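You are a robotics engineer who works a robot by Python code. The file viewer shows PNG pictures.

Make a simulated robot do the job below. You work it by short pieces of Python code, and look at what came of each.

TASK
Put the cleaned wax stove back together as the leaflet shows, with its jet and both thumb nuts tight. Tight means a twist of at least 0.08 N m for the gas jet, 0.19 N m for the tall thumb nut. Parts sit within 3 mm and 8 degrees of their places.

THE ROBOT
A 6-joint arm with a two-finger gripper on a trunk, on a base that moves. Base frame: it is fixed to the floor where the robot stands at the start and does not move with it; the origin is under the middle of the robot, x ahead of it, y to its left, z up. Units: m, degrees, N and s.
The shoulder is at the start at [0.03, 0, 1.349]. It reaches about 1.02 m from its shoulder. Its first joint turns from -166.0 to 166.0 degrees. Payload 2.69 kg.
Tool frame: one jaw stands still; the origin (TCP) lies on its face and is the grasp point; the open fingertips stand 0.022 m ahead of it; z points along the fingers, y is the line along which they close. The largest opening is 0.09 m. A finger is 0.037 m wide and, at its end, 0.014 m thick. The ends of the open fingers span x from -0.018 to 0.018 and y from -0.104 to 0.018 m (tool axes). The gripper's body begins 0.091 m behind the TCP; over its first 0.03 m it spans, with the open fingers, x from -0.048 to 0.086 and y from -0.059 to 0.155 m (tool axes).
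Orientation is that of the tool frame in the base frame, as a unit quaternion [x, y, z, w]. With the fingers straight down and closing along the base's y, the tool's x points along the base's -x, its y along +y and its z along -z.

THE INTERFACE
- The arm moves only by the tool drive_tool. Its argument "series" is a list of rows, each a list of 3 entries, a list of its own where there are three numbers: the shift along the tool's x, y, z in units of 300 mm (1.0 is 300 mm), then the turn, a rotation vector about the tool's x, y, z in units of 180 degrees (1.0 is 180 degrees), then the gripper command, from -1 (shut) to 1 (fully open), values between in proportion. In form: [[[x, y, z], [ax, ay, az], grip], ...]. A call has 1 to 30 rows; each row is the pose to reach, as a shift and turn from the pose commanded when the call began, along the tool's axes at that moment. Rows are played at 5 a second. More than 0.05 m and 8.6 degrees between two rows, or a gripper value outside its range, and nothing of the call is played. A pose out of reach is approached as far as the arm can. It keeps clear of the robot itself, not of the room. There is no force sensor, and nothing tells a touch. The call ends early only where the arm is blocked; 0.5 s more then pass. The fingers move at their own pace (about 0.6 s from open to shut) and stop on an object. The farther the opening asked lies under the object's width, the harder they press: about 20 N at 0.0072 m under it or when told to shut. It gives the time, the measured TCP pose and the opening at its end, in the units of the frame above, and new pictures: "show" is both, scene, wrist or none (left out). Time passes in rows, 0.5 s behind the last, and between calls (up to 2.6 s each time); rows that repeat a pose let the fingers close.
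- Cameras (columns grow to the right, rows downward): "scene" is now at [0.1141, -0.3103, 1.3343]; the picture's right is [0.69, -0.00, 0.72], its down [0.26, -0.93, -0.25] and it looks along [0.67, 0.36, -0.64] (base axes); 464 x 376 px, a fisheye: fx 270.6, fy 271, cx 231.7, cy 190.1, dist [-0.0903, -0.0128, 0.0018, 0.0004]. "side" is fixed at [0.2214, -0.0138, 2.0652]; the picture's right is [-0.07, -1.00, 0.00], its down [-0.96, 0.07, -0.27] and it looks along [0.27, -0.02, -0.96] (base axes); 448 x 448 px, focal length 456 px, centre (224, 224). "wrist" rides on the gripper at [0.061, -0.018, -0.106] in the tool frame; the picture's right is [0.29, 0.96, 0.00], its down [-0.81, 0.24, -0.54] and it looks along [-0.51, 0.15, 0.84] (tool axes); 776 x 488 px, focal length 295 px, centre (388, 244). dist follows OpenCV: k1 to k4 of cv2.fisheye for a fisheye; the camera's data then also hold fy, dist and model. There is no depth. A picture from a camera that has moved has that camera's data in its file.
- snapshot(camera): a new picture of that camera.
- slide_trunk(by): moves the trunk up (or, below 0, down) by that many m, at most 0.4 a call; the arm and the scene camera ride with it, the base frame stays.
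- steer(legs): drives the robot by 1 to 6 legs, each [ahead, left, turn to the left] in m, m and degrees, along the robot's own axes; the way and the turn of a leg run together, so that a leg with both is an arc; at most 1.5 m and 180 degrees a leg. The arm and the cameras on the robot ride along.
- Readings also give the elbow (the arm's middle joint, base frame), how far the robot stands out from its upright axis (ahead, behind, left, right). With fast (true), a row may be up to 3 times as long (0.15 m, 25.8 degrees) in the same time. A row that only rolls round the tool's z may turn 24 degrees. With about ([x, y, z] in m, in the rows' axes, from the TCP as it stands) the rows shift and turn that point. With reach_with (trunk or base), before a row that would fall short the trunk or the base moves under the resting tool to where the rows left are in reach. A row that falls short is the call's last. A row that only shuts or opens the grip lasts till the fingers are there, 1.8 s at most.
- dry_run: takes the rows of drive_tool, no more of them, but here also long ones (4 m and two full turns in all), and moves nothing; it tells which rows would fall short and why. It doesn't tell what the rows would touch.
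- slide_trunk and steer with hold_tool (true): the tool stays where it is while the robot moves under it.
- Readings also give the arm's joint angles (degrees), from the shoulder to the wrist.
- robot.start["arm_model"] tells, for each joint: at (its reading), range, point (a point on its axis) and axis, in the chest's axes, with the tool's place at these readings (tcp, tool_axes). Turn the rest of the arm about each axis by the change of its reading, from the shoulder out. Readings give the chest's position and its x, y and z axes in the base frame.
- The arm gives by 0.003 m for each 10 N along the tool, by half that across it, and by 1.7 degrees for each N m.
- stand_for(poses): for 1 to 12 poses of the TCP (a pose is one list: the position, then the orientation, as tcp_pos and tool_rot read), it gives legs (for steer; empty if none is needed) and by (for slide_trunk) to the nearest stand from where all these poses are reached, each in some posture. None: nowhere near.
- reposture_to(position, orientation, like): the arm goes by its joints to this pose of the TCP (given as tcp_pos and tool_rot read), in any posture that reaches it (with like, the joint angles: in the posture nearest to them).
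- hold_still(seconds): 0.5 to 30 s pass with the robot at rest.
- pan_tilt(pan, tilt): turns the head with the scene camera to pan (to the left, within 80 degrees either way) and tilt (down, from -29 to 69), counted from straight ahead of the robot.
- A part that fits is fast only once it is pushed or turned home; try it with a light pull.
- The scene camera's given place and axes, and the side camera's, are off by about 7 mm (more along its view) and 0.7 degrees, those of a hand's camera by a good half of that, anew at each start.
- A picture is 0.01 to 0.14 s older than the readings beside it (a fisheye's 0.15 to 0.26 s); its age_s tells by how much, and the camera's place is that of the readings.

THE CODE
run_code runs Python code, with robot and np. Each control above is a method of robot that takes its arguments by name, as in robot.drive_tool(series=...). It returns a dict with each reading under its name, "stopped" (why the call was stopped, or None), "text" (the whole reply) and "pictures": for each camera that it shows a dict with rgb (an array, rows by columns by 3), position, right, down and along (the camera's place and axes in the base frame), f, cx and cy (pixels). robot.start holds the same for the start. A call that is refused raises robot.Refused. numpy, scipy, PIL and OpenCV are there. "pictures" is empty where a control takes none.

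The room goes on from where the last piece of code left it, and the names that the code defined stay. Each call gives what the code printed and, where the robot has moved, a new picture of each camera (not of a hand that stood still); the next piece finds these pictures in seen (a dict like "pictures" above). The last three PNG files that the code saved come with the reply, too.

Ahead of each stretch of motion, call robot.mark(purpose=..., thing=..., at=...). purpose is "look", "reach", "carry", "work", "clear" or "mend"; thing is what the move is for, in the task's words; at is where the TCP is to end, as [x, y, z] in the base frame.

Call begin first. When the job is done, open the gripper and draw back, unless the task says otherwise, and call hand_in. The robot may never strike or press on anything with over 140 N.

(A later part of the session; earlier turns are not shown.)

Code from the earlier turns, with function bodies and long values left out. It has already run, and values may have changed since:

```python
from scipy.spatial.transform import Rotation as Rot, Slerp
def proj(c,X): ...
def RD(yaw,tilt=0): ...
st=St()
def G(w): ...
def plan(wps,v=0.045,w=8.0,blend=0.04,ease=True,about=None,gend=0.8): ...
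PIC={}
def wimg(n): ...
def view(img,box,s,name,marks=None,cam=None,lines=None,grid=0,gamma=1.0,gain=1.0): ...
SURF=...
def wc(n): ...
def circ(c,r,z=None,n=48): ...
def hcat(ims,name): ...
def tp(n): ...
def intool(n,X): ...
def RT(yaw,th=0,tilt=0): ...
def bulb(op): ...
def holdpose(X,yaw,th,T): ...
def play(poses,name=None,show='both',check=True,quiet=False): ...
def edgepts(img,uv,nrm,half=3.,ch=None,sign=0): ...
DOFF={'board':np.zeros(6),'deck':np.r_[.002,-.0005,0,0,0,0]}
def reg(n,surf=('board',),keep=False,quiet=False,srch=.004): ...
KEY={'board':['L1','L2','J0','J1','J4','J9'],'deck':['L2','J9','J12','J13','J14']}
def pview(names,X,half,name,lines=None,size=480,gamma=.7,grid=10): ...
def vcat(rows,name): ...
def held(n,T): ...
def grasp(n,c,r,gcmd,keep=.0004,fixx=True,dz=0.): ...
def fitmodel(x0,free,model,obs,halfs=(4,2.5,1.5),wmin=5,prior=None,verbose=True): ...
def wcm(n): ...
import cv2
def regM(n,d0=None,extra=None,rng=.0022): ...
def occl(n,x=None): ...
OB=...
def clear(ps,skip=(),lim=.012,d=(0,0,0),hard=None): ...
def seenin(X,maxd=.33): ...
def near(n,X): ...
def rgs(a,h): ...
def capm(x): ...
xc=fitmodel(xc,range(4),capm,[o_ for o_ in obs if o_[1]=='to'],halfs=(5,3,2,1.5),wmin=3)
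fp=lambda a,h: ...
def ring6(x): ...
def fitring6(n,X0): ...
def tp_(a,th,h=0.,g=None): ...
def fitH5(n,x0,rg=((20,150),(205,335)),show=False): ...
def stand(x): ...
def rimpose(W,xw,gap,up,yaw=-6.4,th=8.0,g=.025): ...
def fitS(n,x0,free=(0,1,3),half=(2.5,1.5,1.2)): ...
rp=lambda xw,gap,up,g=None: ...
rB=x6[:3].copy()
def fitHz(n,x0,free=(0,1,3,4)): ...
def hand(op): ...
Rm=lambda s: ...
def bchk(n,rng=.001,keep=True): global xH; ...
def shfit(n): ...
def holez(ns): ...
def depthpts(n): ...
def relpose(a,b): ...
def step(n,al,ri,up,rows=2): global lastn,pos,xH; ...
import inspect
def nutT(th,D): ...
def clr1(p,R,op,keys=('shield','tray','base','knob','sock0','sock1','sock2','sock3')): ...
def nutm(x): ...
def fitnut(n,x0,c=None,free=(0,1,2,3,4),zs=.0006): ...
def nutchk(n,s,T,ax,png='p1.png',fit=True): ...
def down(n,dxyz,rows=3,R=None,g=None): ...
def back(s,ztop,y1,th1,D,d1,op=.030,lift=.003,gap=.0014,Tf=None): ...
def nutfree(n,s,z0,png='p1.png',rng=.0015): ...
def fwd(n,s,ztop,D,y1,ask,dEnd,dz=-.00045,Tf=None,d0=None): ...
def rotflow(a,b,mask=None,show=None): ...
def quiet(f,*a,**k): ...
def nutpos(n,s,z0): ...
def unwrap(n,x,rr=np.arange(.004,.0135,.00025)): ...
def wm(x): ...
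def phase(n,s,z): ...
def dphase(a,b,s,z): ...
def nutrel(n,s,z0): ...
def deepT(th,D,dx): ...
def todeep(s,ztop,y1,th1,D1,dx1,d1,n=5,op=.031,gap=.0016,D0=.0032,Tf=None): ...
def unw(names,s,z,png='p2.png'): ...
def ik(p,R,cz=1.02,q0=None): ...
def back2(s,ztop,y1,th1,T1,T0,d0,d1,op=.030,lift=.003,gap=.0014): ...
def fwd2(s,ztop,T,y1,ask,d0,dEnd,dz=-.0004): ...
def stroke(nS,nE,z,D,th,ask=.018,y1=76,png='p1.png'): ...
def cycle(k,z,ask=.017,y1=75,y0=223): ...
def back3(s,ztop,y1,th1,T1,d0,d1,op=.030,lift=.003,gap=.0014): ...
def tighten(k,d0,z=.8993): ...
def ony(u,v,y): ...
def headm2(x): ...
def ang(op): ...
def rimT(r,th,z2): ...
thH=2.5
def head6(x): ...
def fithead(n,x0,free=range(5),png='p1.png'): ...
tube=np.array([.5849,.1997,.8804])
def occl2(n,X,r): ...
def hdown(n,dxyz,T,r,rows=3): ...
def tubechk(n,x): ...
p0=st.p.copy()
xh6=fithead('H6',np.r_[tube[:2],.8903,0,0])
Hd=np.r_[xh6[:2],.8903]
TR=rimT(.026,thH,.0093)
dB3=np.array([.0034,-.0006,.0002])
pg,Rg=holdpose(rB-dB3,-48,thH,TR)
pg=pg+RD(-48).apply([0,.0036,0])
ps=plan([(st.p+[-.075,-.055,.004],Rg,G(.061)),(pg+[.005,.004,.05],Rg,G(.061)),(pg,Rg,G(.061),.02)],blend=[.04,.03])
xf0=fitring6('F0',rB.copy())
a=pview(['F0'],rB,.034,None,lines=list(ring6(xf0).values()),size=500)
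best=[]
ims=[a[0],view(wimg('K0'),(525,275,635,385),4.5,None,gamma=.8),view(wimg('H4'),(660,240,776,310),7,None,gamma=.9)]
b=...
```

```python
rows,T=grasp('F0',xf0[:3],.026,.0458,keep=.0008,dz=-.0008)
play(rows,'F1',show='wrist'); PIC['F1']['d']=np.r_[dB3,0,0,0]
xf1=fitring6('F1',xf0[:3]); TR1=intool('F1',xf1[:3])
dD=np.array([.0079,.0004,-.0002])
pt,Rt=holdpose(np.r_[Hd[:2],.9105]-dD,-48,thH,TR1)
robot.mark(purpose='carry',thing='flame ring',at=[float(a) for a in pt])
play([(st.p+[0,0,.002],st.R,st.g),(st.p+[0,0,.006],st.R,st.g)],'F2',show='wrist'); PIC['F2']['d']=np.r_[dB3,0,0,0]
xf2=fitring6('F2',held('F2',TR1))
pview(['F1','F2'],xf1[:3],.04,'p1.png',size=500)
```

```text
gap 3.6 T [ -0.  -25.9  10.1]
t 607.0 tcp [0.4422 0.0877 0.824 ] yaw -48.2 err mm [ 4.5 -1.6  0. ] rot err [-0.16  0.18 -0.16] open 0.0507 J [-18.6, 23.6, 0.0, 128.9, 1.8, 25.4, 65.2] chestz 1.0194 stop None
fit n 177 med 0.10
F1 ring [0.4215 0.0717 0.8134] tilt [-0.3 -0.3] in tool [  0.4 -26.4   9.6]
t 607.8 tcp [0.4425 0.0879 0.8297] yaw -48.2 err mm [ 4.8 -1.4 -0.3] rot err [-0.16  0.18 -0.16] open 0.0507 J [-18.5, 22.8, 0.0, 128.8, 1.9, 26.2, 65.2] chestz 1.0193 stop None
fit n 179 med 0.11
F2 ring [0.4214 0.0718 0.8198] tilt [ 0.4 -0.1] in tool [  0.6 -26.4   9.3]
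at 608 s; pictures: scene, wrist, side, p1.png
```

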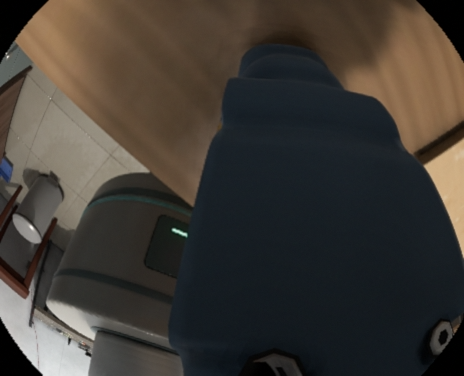

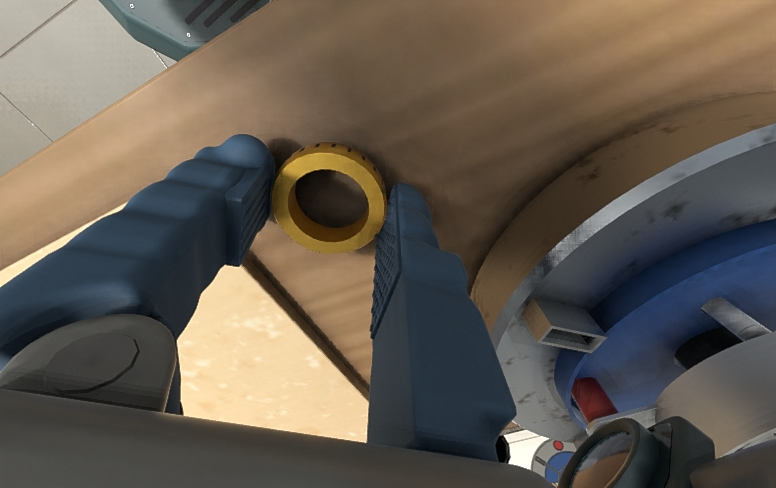

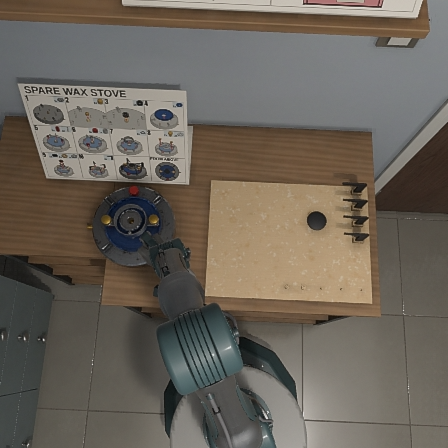

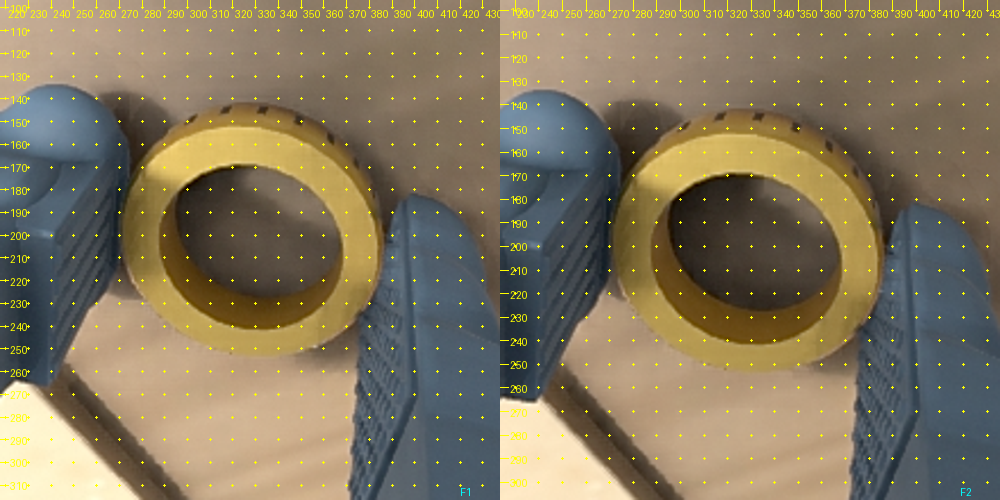

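```python
OB.pop('ring',None)
ps=plan([(st.p+[.005,.004,.06],st.R,st.g,.035),(pt+[-.085,-.065,.02],Rt,st.g,.04),(pt+[0,0,.022],Rt,st.g,.04),(pt,Rt,st.g,.012)],blend=[.03,.03,.012])
clear(ps,skip=('sL','sR'),d=dD,hard=.002)
for p,R,g in ps: print(np.round(p+dD+R.apply(TR1),3),end=' ')
play(ps,'F3',show='wrist')
PIC['F3']['d']=DOFF['deck'].copy(); regM('F3',extra=occl2('F3',held('F3',TR1),.030),rng=.002); DOFF['deck']=PIC['F3']['d'].copy()
def ringchk(n):
    x=fitring6(n,held(n,TR1)); c=wcm(n); a=near(n,Hd)
    m=c['fm'].copy(); M=ring6(x); cv2.fillConvexPoly(m,cv2.convexHull(np.round(np.vstack([proj(c,M['m']),proj(c,M['bo'])])).astype(np.int32)),255); m=cv2.dilate(m,np.ones((5,5),np.uint8)); c2=dict(c); c2['fm']=m
    y=fitmodel(np.r_[Hd,0,0],(0,1),head6,[(c2,'ti',None,0),(c2,'to',None,0),(c,'h',None,0)],halfs=(2,1.5,1.2),wmin=3)
    print('head seen at',np.round((y[:2]-Hd[:2])*1e3,2),'ring from the head',np.round((x[:3]-y[:3])*1e3,2))
    u,v=proj(c,x[:3])[0]; bx=(int(u)-75,int(v)-85,int(u)+75,int(v)+65); H_=head6(y)
    hcat([view(c['rgb'],bx,4.6,None,cam=c,lines=[M['to'],M['ti'],M['bi'],H_['to'],H_['ti'],H_['h']],gamma=.75),view(c['rgb'],bx,4.6,None,gamma=.75)],'p1.png'); return x,y
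x,y=ringchk('F3')
```

```text
10 rows; fix-shield 3.6@9, mov-shield 5.4@9, fix-headS 7.9@9, mov-headS 10.4@9
[0.428 0.074 0.837] [0.433 0.078 0.87 ] [0.453 0.095 0.895] [0.478 0.116 0.913] [0.505 0.138 0.928] [0.534 0.161 0.931] [0.564 0.184 0.932] [0.585 0.2   0.927] [0.586 0.201 0.916] [0.586 0.201 0.91 ] t 610.2 tcp [0.6037 0.2161 0.9212] yaw -48.3 err mm [ 6.1 -1.1 -0.3] rot err [-0.11  0.29 -0.31] open 0.0507 J [-25.3, 35.0, 0.0, 87.6, 0.7, 55.0, 73.2] chestz 1.0204 stop None
F3 edges 222 med 0.18 d mm [ 7.15  1.52 -0.64] deg [-0.08  0.19  0.02]
scores [159, 159, 158, 158]
fit n 174 med 0.11
F3 ring [0.585  0.2018 0.9106] tilt [0.  0.2] in tool [  0.6 -26.4   9.1]
fit n 205 med 0.18
head seen at [-0.1   0.16] ring from the head [-0.83  1.1  20.35]
at 610 s; pictures: scene, wrist, side, p1.png
```

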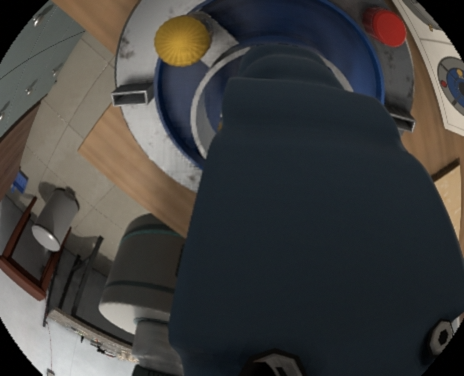

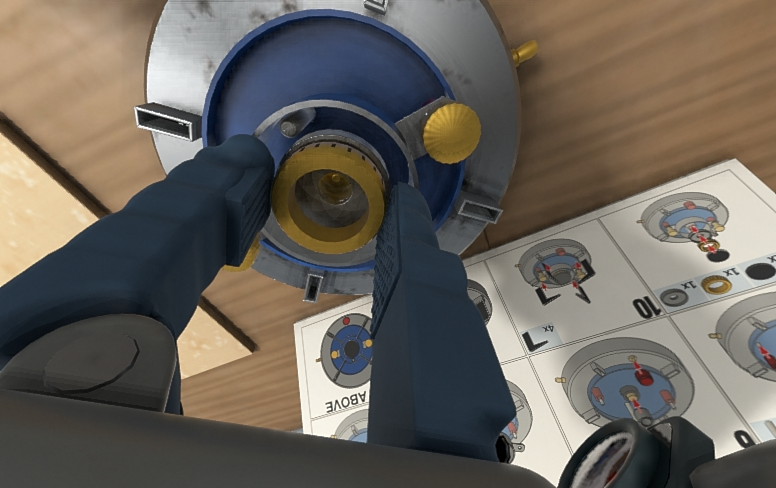

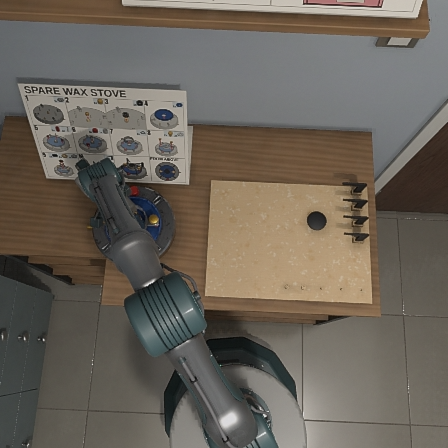

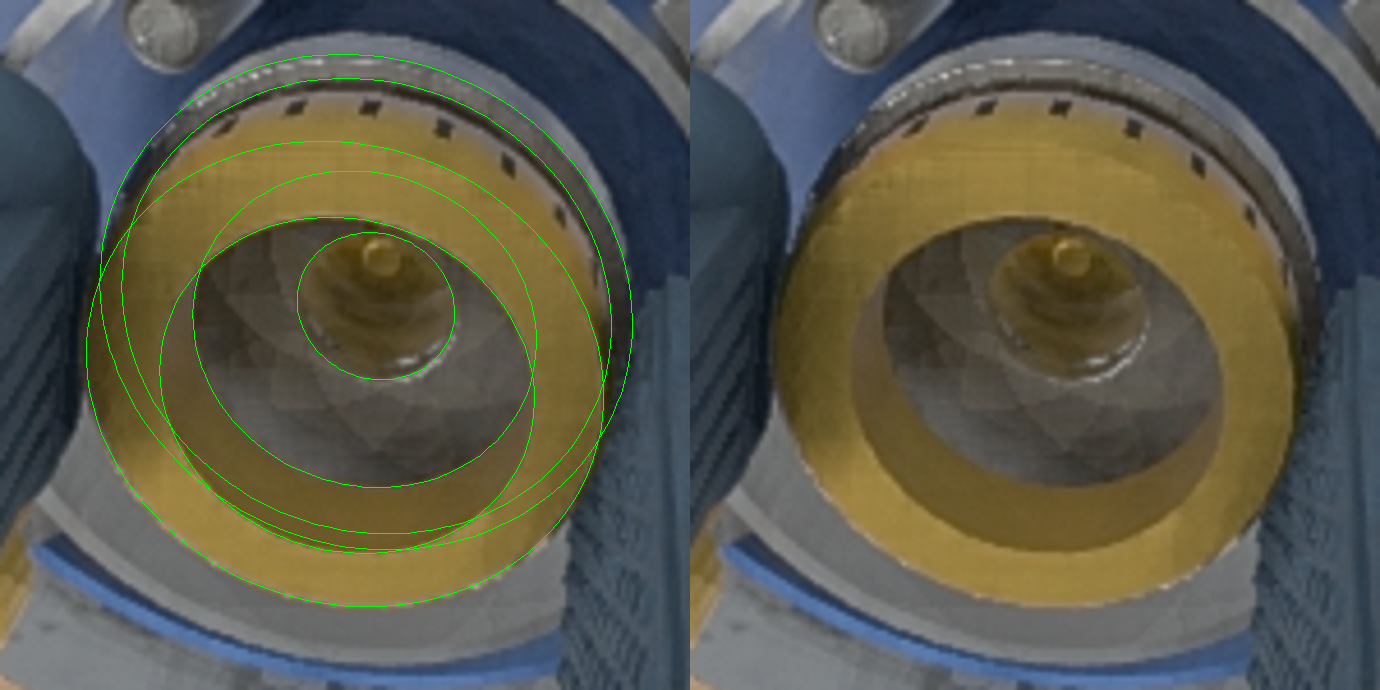

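```python
p,R=tp('F3'); print((p+R.apply(bulb(.0507)))[2]-.0092)
hdown('F4',(.65,-.9,-4.3),TR1,.027)
x,y=ringchk('F4')
```

```text
0.9002075800523186
t 611.0 tcp [0.604  0.2146 0.9175] yaw -48.3 err mm [ 5.8 -1.7  0.3] rot err [-0.11  0.29 -0.31] open 0.0507 J [-25.1, 35.4, 0.0, 87.7, 0.7, 54.6, 73.0] chestz 1.0204 stop None
F4 edges 190 med 0.19 d mm [ 7.88  0.62 -0.57] deg [-0.11  0.23  0.01]
scores [131, 130, 130, 129]
round end bottom z 0.8960, fixed tip z 0.8946
fit n 176 med 0.11
F4 ring [0.5864 0.1999 0.9063] tilt [-0.   0.2] in tool [  0.6 -26.4   9.2]
fit n 207 med 0.20
head seen at [-0.11  0.22] ring from the head [ 0.57 -0.8  16.05]
at 611 s; pictures: scene, wrist, side, p1.png
```

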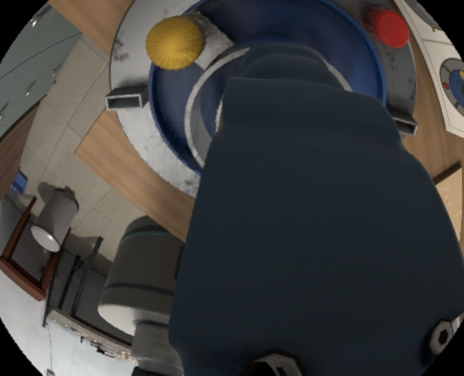

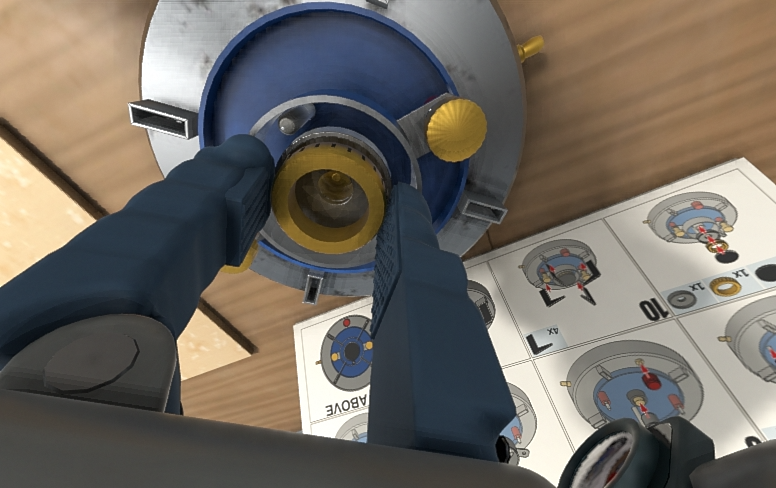

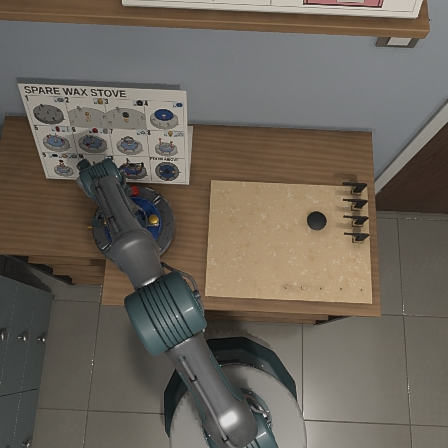

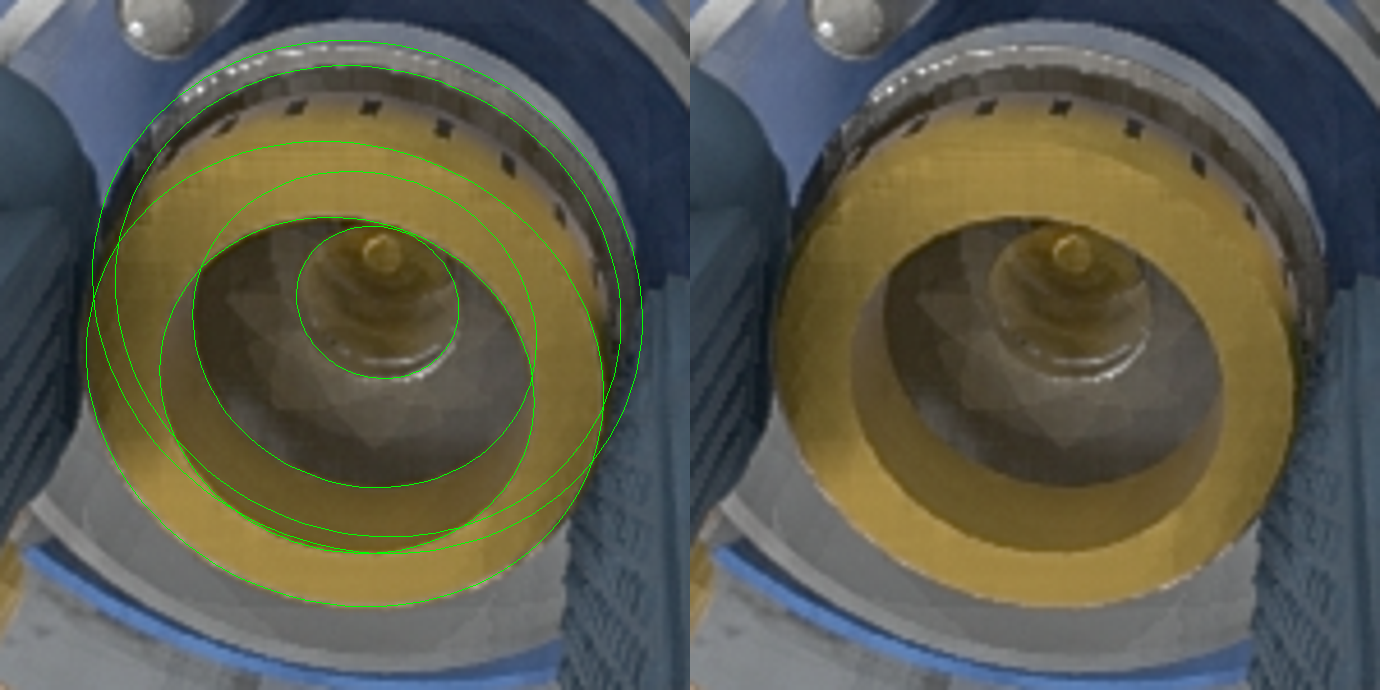

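```python
hdown('F5',(-.4,.55,-1.2),TR1,.027,rows=2)
x,y=ringchk('F5')
```

```text
t 611.4 tcp [0.6027 0.2152 0.9148] yaw -48.3 err mm [ 4.9 -1.6 -1.2] rot err [-0.16  0.19 -0.31] open 0.0507 J [-25.1, 35.5, 0.0, 87.7, 0.7, 54.5, 73.0] chestz 1.0204 stop None
F5 edges 189 med 0.12 d mm [ 8.79  0.39 -0.62] deg [-0.12  0.25  0.01]
scores [134, 134, 134, 133]
round end bottom z 0.8948, fixed tip z 0.8934
fit n 178 med 0.12
F5 ring [0.5869 0.2003 0.9052] tilt [0.  0.3] in tool [  0.6 -26.4   9.2]
fit n 209 med 0.18
head seen at [-0.05  0.23] ring from the head [ 1.01 -0.45 14.88]
at 611 s; pictures: scene, wrist, side, p1.png
```

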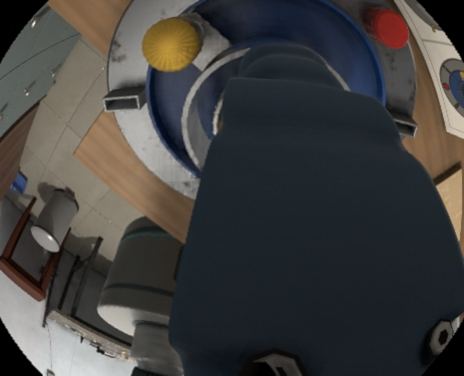

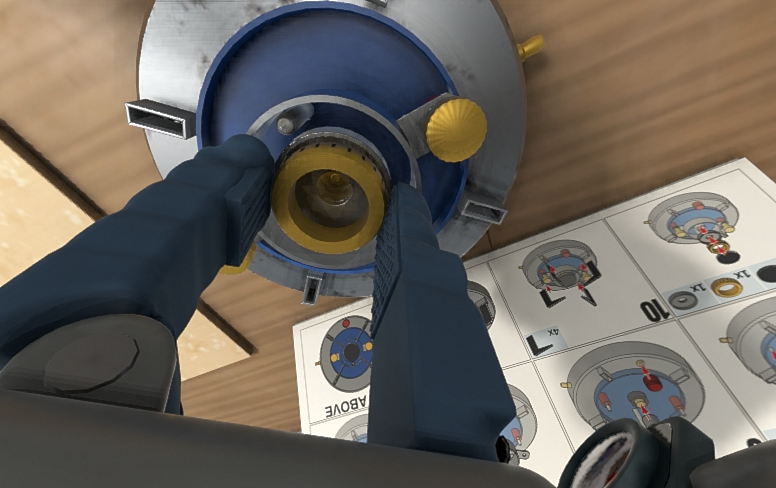

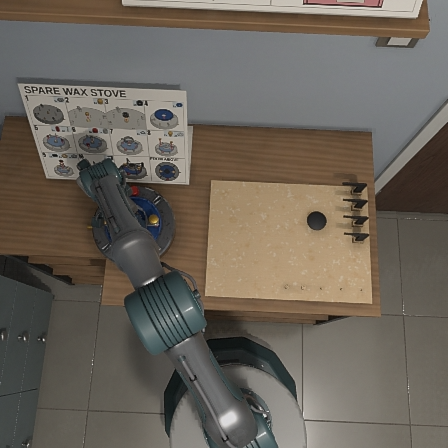

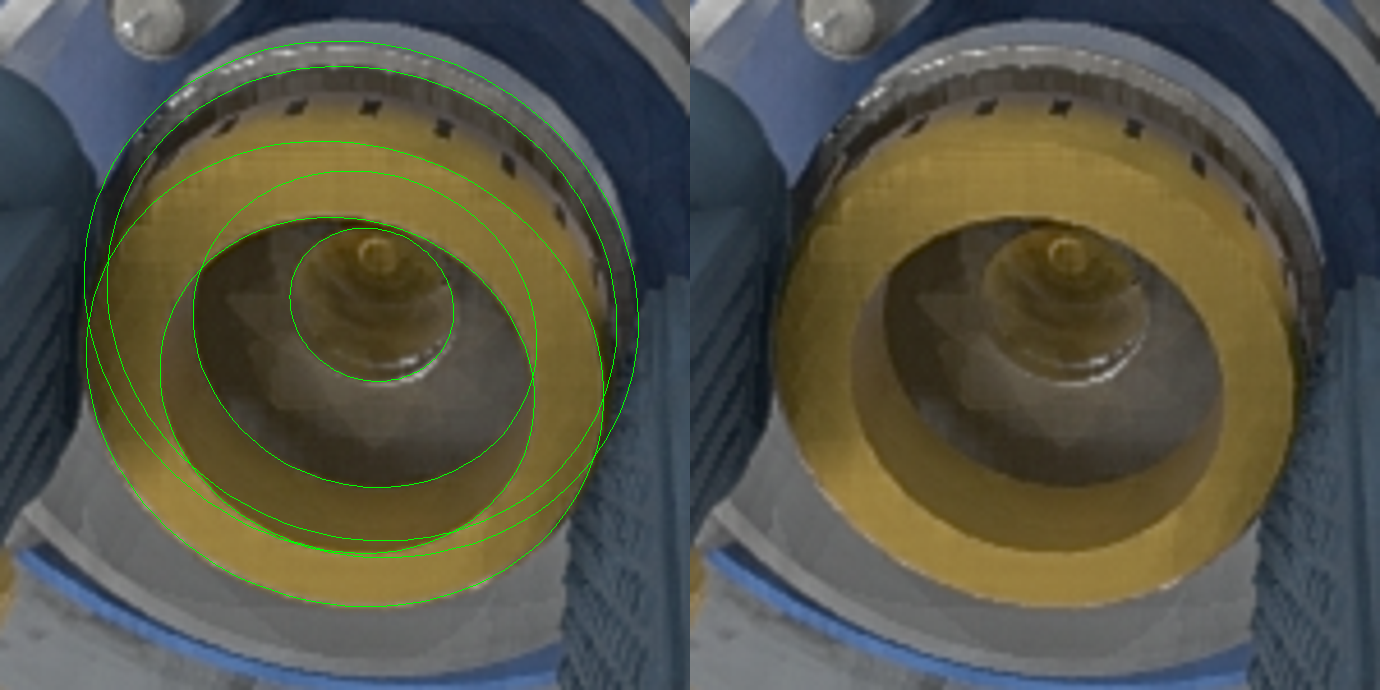

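```python
hdown('F6',(-.85,.35,.1),TR1,.027,rows=1)
x,y=ringchk('F6')
```

```text
t 611.8 tcp [0.6028 0.2148 0.9158] yaw -48.3 err mm [ 5.8 -2.4 -0.3] rot err [-0.16  0.19 -0.31] open 0.0507 J [-25.2, 35.4, 0.0, 87.9, 0.7, 54.3, 73.1] chestz 1.0204 stop None
F6 edges 194 med 0.19 d mm [ 8.59  0.43 -0.5 ] deg [-0.13  0.26 -0.02]
scores [134, 134, 134, 134]
round end bottom z 0.8950, fixed tip z 0.8936
fit n 177 med 0.11
F6 ring [0.5858 0.2007 0.9054] tilt [0.  0.3] in tool [  0.6 -26.4   9.2]
fit n 202 med 0.17
head seen at [-0.03  0.24] ring from the head [-0.06 -0.07 15.1 ]
at 612 s; pictures: scene, wrist, side, p1.png
```

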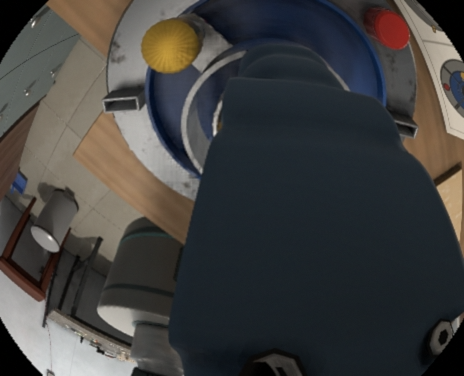

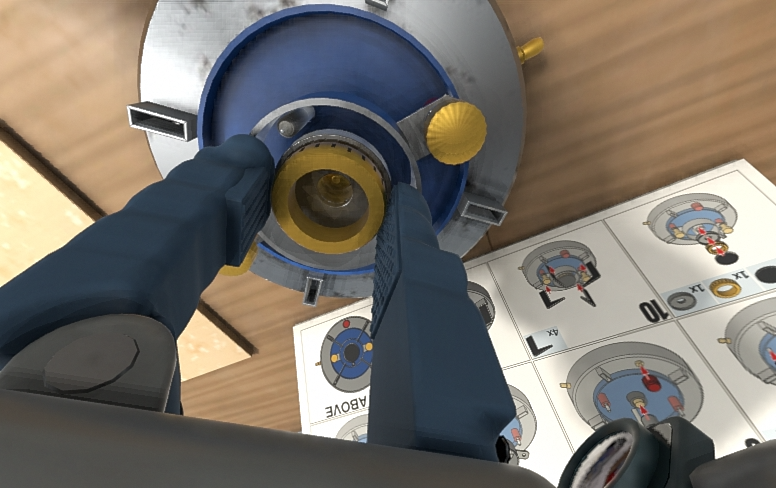

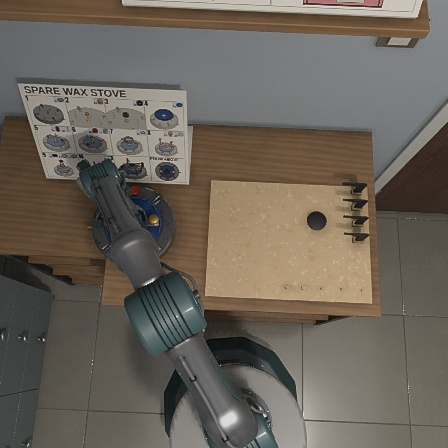

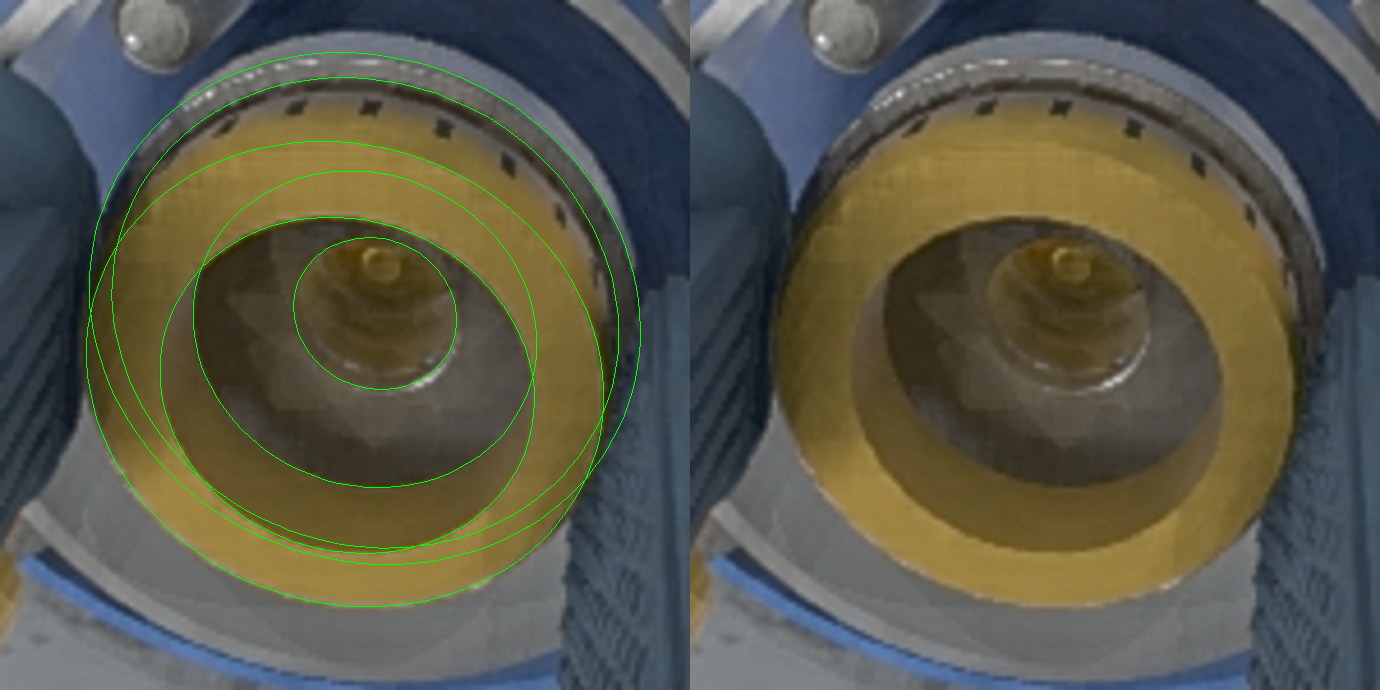

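```python
p0=st.p.copy()
robot.mark(purpose='clear',thing='flame ring',at=[float(a) for a in p0+[0,0,.02]])
play([(p0,st.R,G(.056))]*3+[(p0+[0,0,.007],st.R,G(.056)),(p0+[0,0,.02],st.R,G(.058))],'F7',show='wrist')
PIC['F7']['d']=DOFF['deck'].copy(); regM('F7',extra=occl('F7'),rng=.001)
xf7=fitring6('F7',np.r_[Hd[:2],.8987]); print(np.round((xf7[:3]-Hd)*1e3,2))
c=wc('F7'); u,v=proj(c,xf7[:3])[0]; bx=(int(u)-75,int(v)-75,int(u)+75,int(v)+75); M=ring6(xf7); H_=head6(np.r_[Hd,0,0])
hcat([view(c['rgb'],bx,4.6,None,cam=c,lines=[M['to'],M['ti'],M['bi'],H_['to']],gamma=.75),view(c['rgb'],bx,4.6,None,gamma=.75)],'p1.png')
sc=seenin(xc[:3],.3); print(sc)
a=sorted(sc,key=lambda q:q[3])[:3]
pview([q[0] for q in a],xc[:3]-[0,0,.004],.036,'p2.png',size=480,gamma=.55,lines=list(capm(xc).values()))
```

```text
t 613.7 tcp [0.6028 0.2153 0.9356] yaw -48.2 err mm [ 5.8 -1.9 -0.5] rot err [ 0.   -0.01 -0.16] open 0.0578 J [-25.2, 34.0, 0.0, 87.1, 0.7, 56.4, 73.1] chestz 1.0204 stop None
F7 edges 236 med 0.11 d mm [ 8.54  0.73 -0.88] deg [-0.12  0.22 -0.07]
scores [180, 180, 180, 179]
fit n 176 med 0.11
F7 ring [0.5854 0.2001 0.8973] tilt [-0.6  0.2] in tool [  0.1 -28.3  36.8]
[-0.48 -0.45  7.  ]
[('J0', 0.227, 38, 59), ('J1', 0.168, 40, 47), ('J1b', 0.168, 40, 48), ('J2', 0.17, 41, 48), ('J4', 0.195, 43, 47), ('J5', 0.185, 43, 40), ('J6', 0.185, 44, 40), ('J7', 0.184, 43, 40), ('J8', 0.194, 44, 43), ('K0', 0.25, -175, 30)]
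at 614 s; pictures: scene, wrist, side, p1.png, p2.png
```

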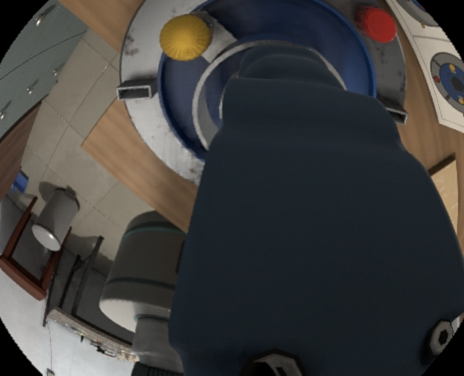

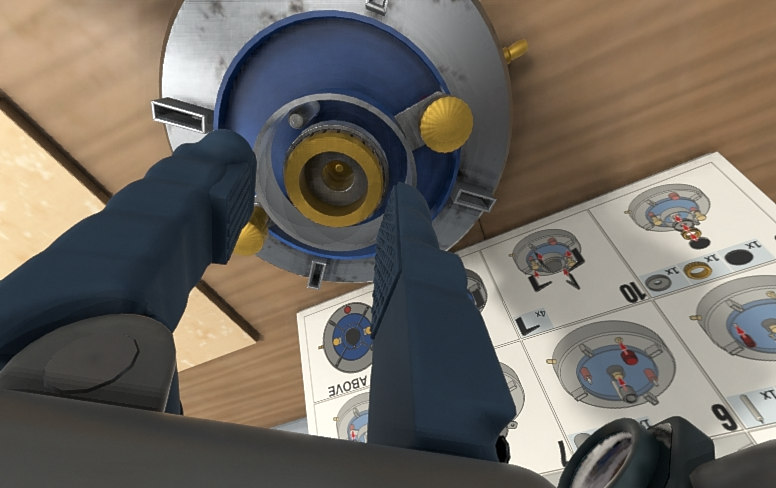

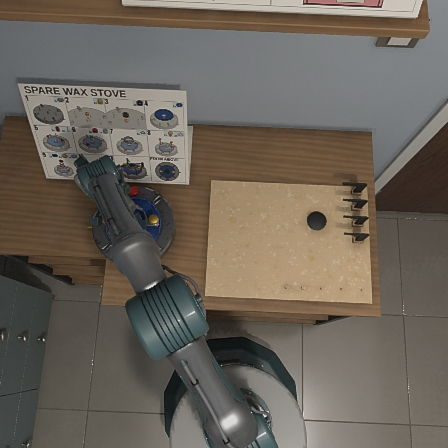

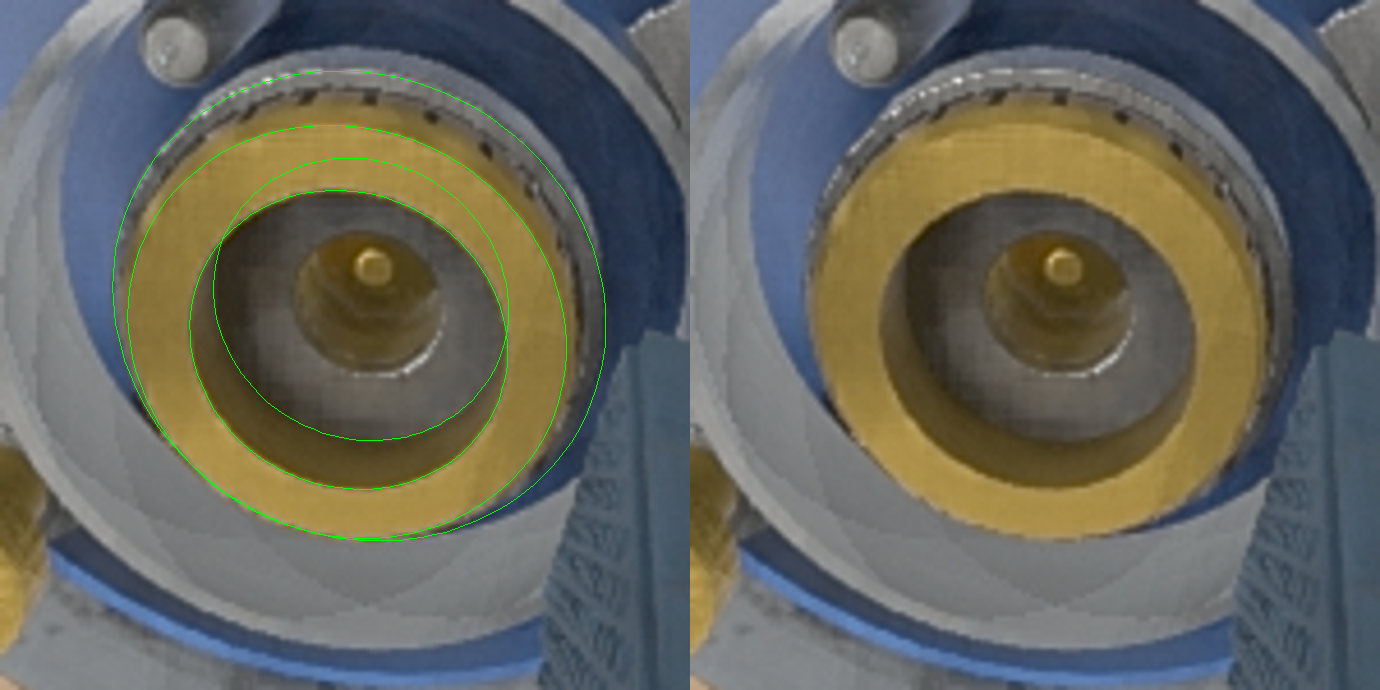

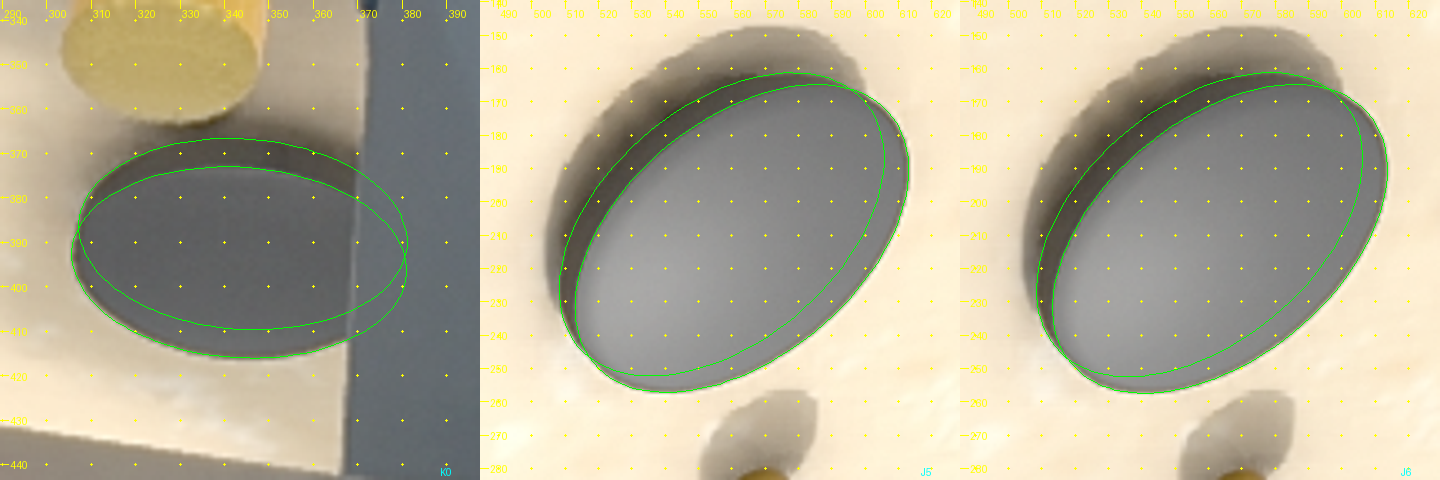

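```python
Fr=np.r_[xf7[:2],.8978]; OB['headS']=('c',Fr,.029,.87,.8978)
Cp=np.array([.5664,-.3177,.8201]); thC=4; TC=rimT(.028,thC,.0097); dB3=np.array([.0036,-.0008,0])
pg,Rg=holdpose(Cp-dB3+[0,0,.003],-85,thC,TC); pg=pg+RD(-85).apply([0,.0038,0])
robot.mark(purpose='reach',thing='burner cap',at=[float(a) for a in pg])
ps=plan([(st.p+[0,-.12,.008],RT(-58,3),G(.06)),(pg+[0,.012,.045],Rg,G(.066)),(pg,Rg,G(.066),.02)],blend=[.05,.025])
clear(ps,skip=('sL','sR'),d=dB3,hard=.002,lim=.03)
play(ps,'P0',show='wrist')
DOFF['board']=np.r_[dB3,0,0,0]; reg('P0',('board',))
def cap6(x):
    R=Rot.from_rotvec([x[3]*10,x[4]*10,0]); f=lambda r,z:np.array(x[:3])+R.apply(circ([0,0,z],r,n=121))
    return {'to':f(.028,-.0004),'bo':f(.028,-.0047)}
def fitcap(n,x0,free=(0,1),png='p1.png',prior=None):
    c=wcm(n); x0=np.array(x0); a=near(n,x0[:3])
    x=fitmodel(x0,free,cap6,[(c,'to',rgs(a+180,85),0),(c,'to',rgs(a,70),0),(c,'bo',rgs(a,70),0)],halfs=(3,1.8,1.2),wmin=3,prior=prior)
    print(n,'cap',np.round(x[:3],4),'tilt',np.round(np.degrees(x[3:5]*10),2),'in tool',np.round(intool(n,x[:3])*1e3,2))
    u,v=proj(c,x[:3])[0]; bx=(int(u)-90,int(v)-85,int(u)+90,int(v)+75)
    hcat([view(c['rgb'],bx,4,None,cam=c,lines=list(cap6(x).values()),gamma=.6),view(c['rgb'],bx,4,None,grid=10,gamma=.6)],png); return x
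xc0=fitcap('P0',np.r_[Cp,0,0])
```

```text
15 rows; fix-cap 3.5@14, fix-board 3.7@14, mov-board 7.3@14, mov-cap 8.0@14, fix-bench 14.2@14, fix-headS 16.9@0, mov-bench 17.8@14, fix-shield 20.1@0, fix-nR 20.7@1, mov-nR 22.2@0, mov-shield 29.9@0
t 617.2 tcp [ 0.597  -0.3197  0.8389] yaw -85.2 err mm [ 3.1 -5.5  2.2] rot err [-0.08 -0.14 -0.22] open 0.0652 J [27.1, 40.3, 0.0, 92.6, 3.0, 43.5, 56.0] chestz 1.0209 stop None
P0 board matches 320 med 0.38 d mm [ 3.88 -4.62  1.27] deg [ 0.   -0.18  0.06]
fit n 151 med 0.14
P0 cap [ 0.5664 -0.3176  0.8201] tilt [0. 0.] in tool [  3.97 -32.45  15.55]
at 617 s; pictures: scene, wrist, side, p1.png
```

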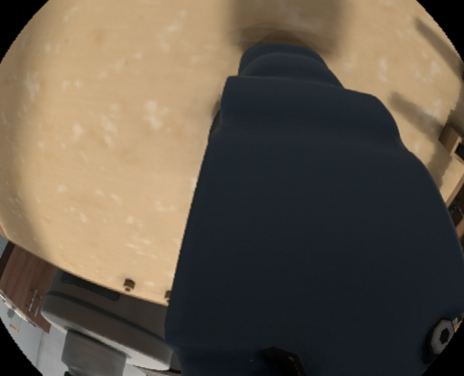

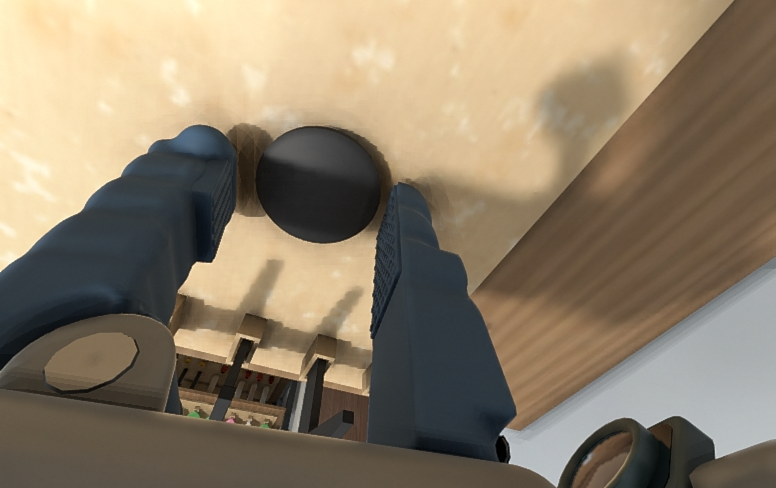

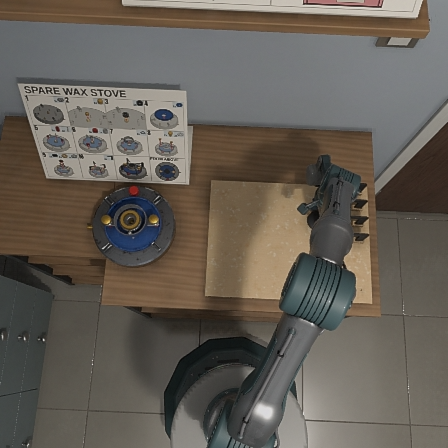

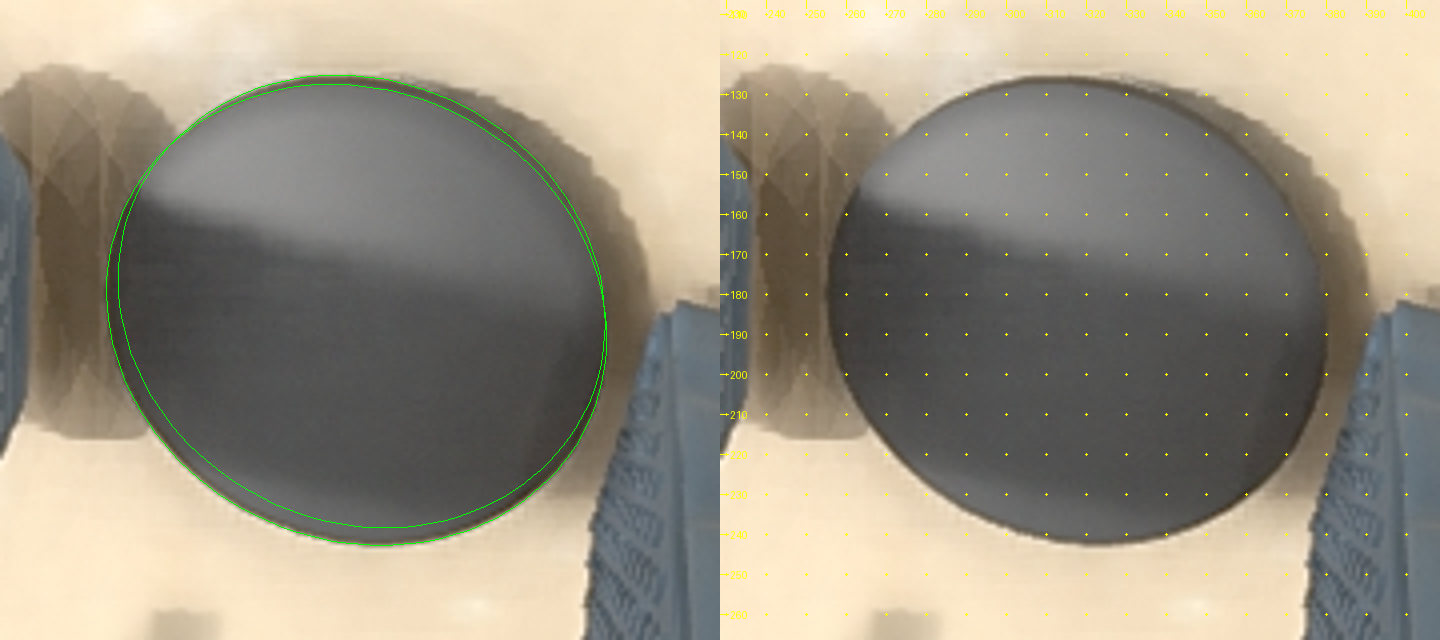

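```python
rows,T=grasp('P0',xc0[:3],.028,.050,keep=.001,dz=-.0039)
play([((st.p+rows[0][0])/2,st.R,st.g)]+rows,'P1',show='wrist')
DOFF['board']=PIC['P0']['d'].copy(); reg('P1',('board',))
xc1=fitcap('P1',xc0,free=(0,1,2))
```

```text
gap 4.5 T [ -0.  -27.7  11.9]
t 619.8 tcp [ 0.5939 -0.3134  0.8326] yaw -85.1 err mm [ 3.8 -2.9 -0.2] rot err [-0.17 -0.06 -0.14] open 0.055 J [26.7, 40.1, 0.0, 94.0, 3.0, 42.3, 56.3] chestz 1.0208 stop None
P1 board matches 499 med 0.32 d mm [ 3.97 -1.47 -0.06] deg [ 0.01 -0.17  0.14]
fit n 140 med 0.24
P1 cap [ 0.5668 -0.3163  0.8191] tilt [0. 0.] in tool [ -1.88 -28.42  11.58]
at 620 s; pictures: scene, wrist, side, p1.png
```

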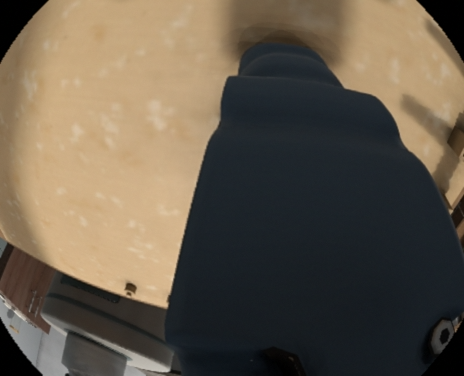

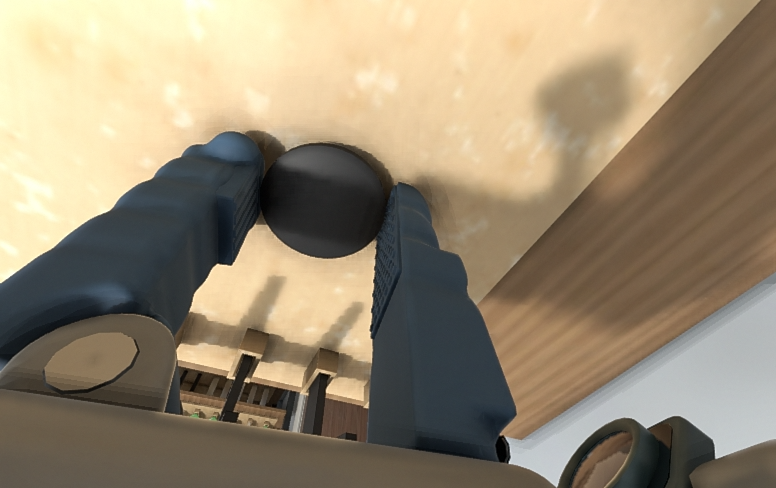

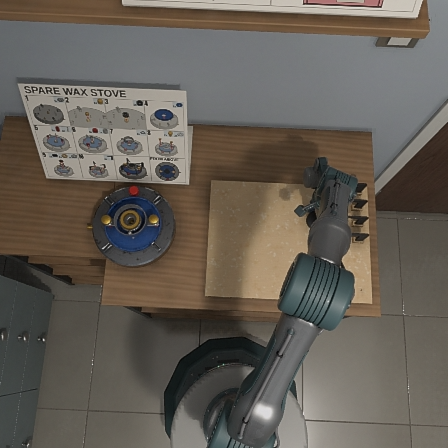

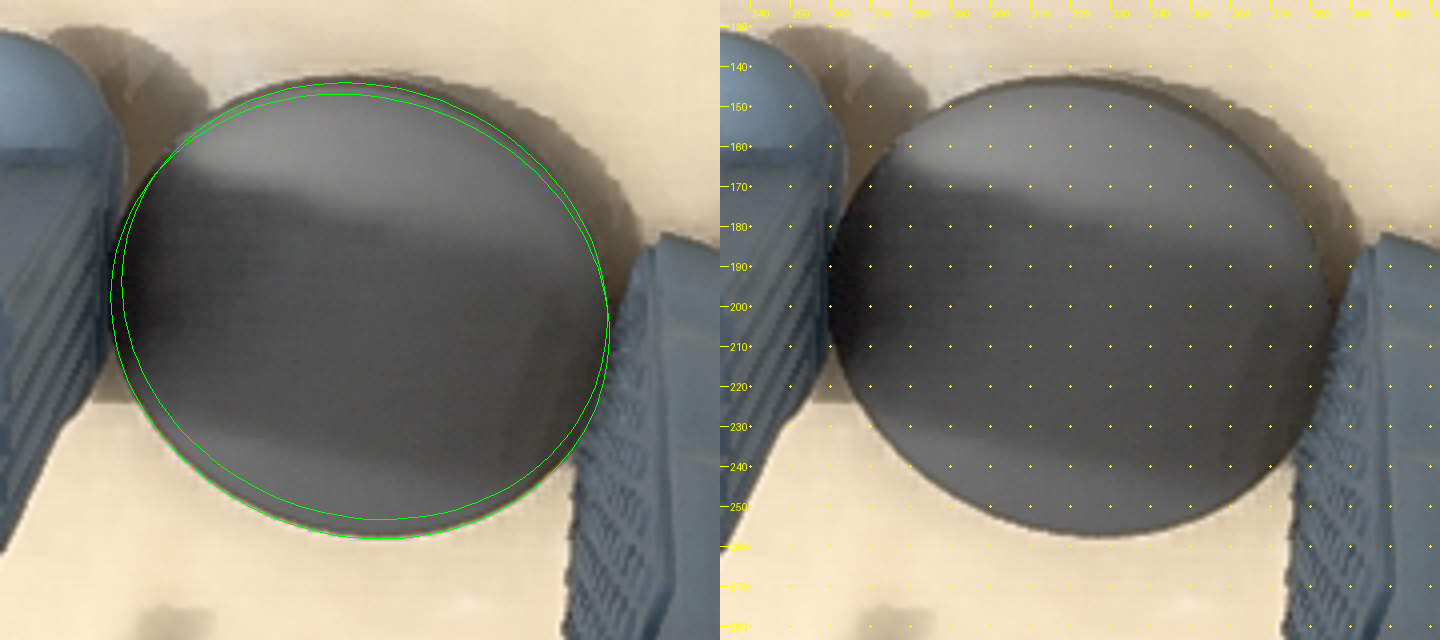

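```python
def fitcap(n,x0,free=(0,1),png='p1.png',prior=None,sg=1):
    c=wcm(n); x0=np.array(x0); a=near(n,x0[:3])
    x=fitmodel(x0,free,cap6,[(c,'to',rgs(a+180,85),sg),(c,'bo',rgs(a,75),sg)],halfs=(3,1.8,1.2),wmin=3,prior=prior)
    print(n,'cap',np.round(x[:3],4),'tilt',np.round(np.degrees(x[3:5]*10),2),'in tool',np.round(intool(n,x[:3])*1e3,2))
    u,v=proj(c,x[:3])[0]; bx=(int(u)-90,int(v)-85,int(u)+90,int(v)+75)
    hcat([view(c['rgb'],bx,4,None,cam=c,lines=list(cap6(x).values()),gamma=.6),view(c['rgb'],bx,4,None,grid=10,gamma=.6)],png); return x
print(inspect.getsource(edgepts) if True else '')
fitcap('P0',xc0,free=(0,1,2),sg=0)
xc1=fitcap('P1',np.r_[.5666,-.3172,.8201,0,0],sg=0); TC1=intool('P1',xc1[:3])
dD=np.array([.008,.0006,-.0005])
pt,Rt=holdpose(np.r_[Fr[:2],.9125]-dD,-48,thC,TC1)
robot.mark(purpose='carry',thing='burner cap',at=[float(a) for a in pt])
play([(st.p+[0,0,.002],st.R,st.g),(st.p+[0,0,.006],st.R,st.g)],'P2',show='wrist')
DOFF['board']=PIC['P1']['d'].copy(); reg('P2',('board',))
xc2=fitcap('P2',np.r_[held('P2',TC1),0,0],sg=0,free=(0,1,2),png='p2.png')
```

```text
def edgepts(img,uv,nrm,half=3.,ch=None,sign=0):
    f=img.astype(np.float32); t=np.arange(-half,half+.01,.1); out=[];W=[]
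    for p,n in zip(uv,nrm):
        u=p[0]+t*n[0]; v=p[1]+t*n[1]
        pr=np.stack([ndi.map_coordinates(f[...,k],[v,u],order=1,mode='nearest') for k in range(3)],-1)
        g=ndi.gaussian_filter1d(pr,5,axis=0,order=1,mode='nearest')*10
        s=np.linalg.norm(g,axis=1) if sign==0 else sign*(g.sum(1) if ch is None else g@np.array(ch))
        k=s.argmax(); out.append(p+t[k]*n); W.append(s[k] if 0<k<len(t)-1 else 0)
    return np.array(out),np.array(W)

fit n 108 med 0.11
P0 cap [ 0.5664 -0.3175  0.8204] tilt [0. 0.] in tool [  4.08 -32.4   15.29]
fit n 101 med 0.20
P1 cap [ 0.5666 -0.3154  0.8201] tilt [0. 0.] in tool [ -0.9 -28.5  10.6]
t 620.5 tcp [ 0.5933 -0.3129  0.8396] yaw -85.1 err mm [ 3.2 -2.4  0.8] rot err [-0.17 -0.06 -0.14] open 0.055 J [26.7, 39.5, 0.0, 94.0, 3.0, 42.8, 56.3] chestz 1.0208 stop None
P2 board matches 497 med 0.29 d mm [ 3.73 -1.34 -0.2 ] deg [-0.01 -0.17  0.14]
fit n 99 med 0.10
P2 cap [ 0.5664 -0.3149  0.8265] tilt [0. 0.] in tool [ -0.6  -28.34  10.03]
at 620 s; pictures: scene, wrist, side, p1.png, p2.png
```

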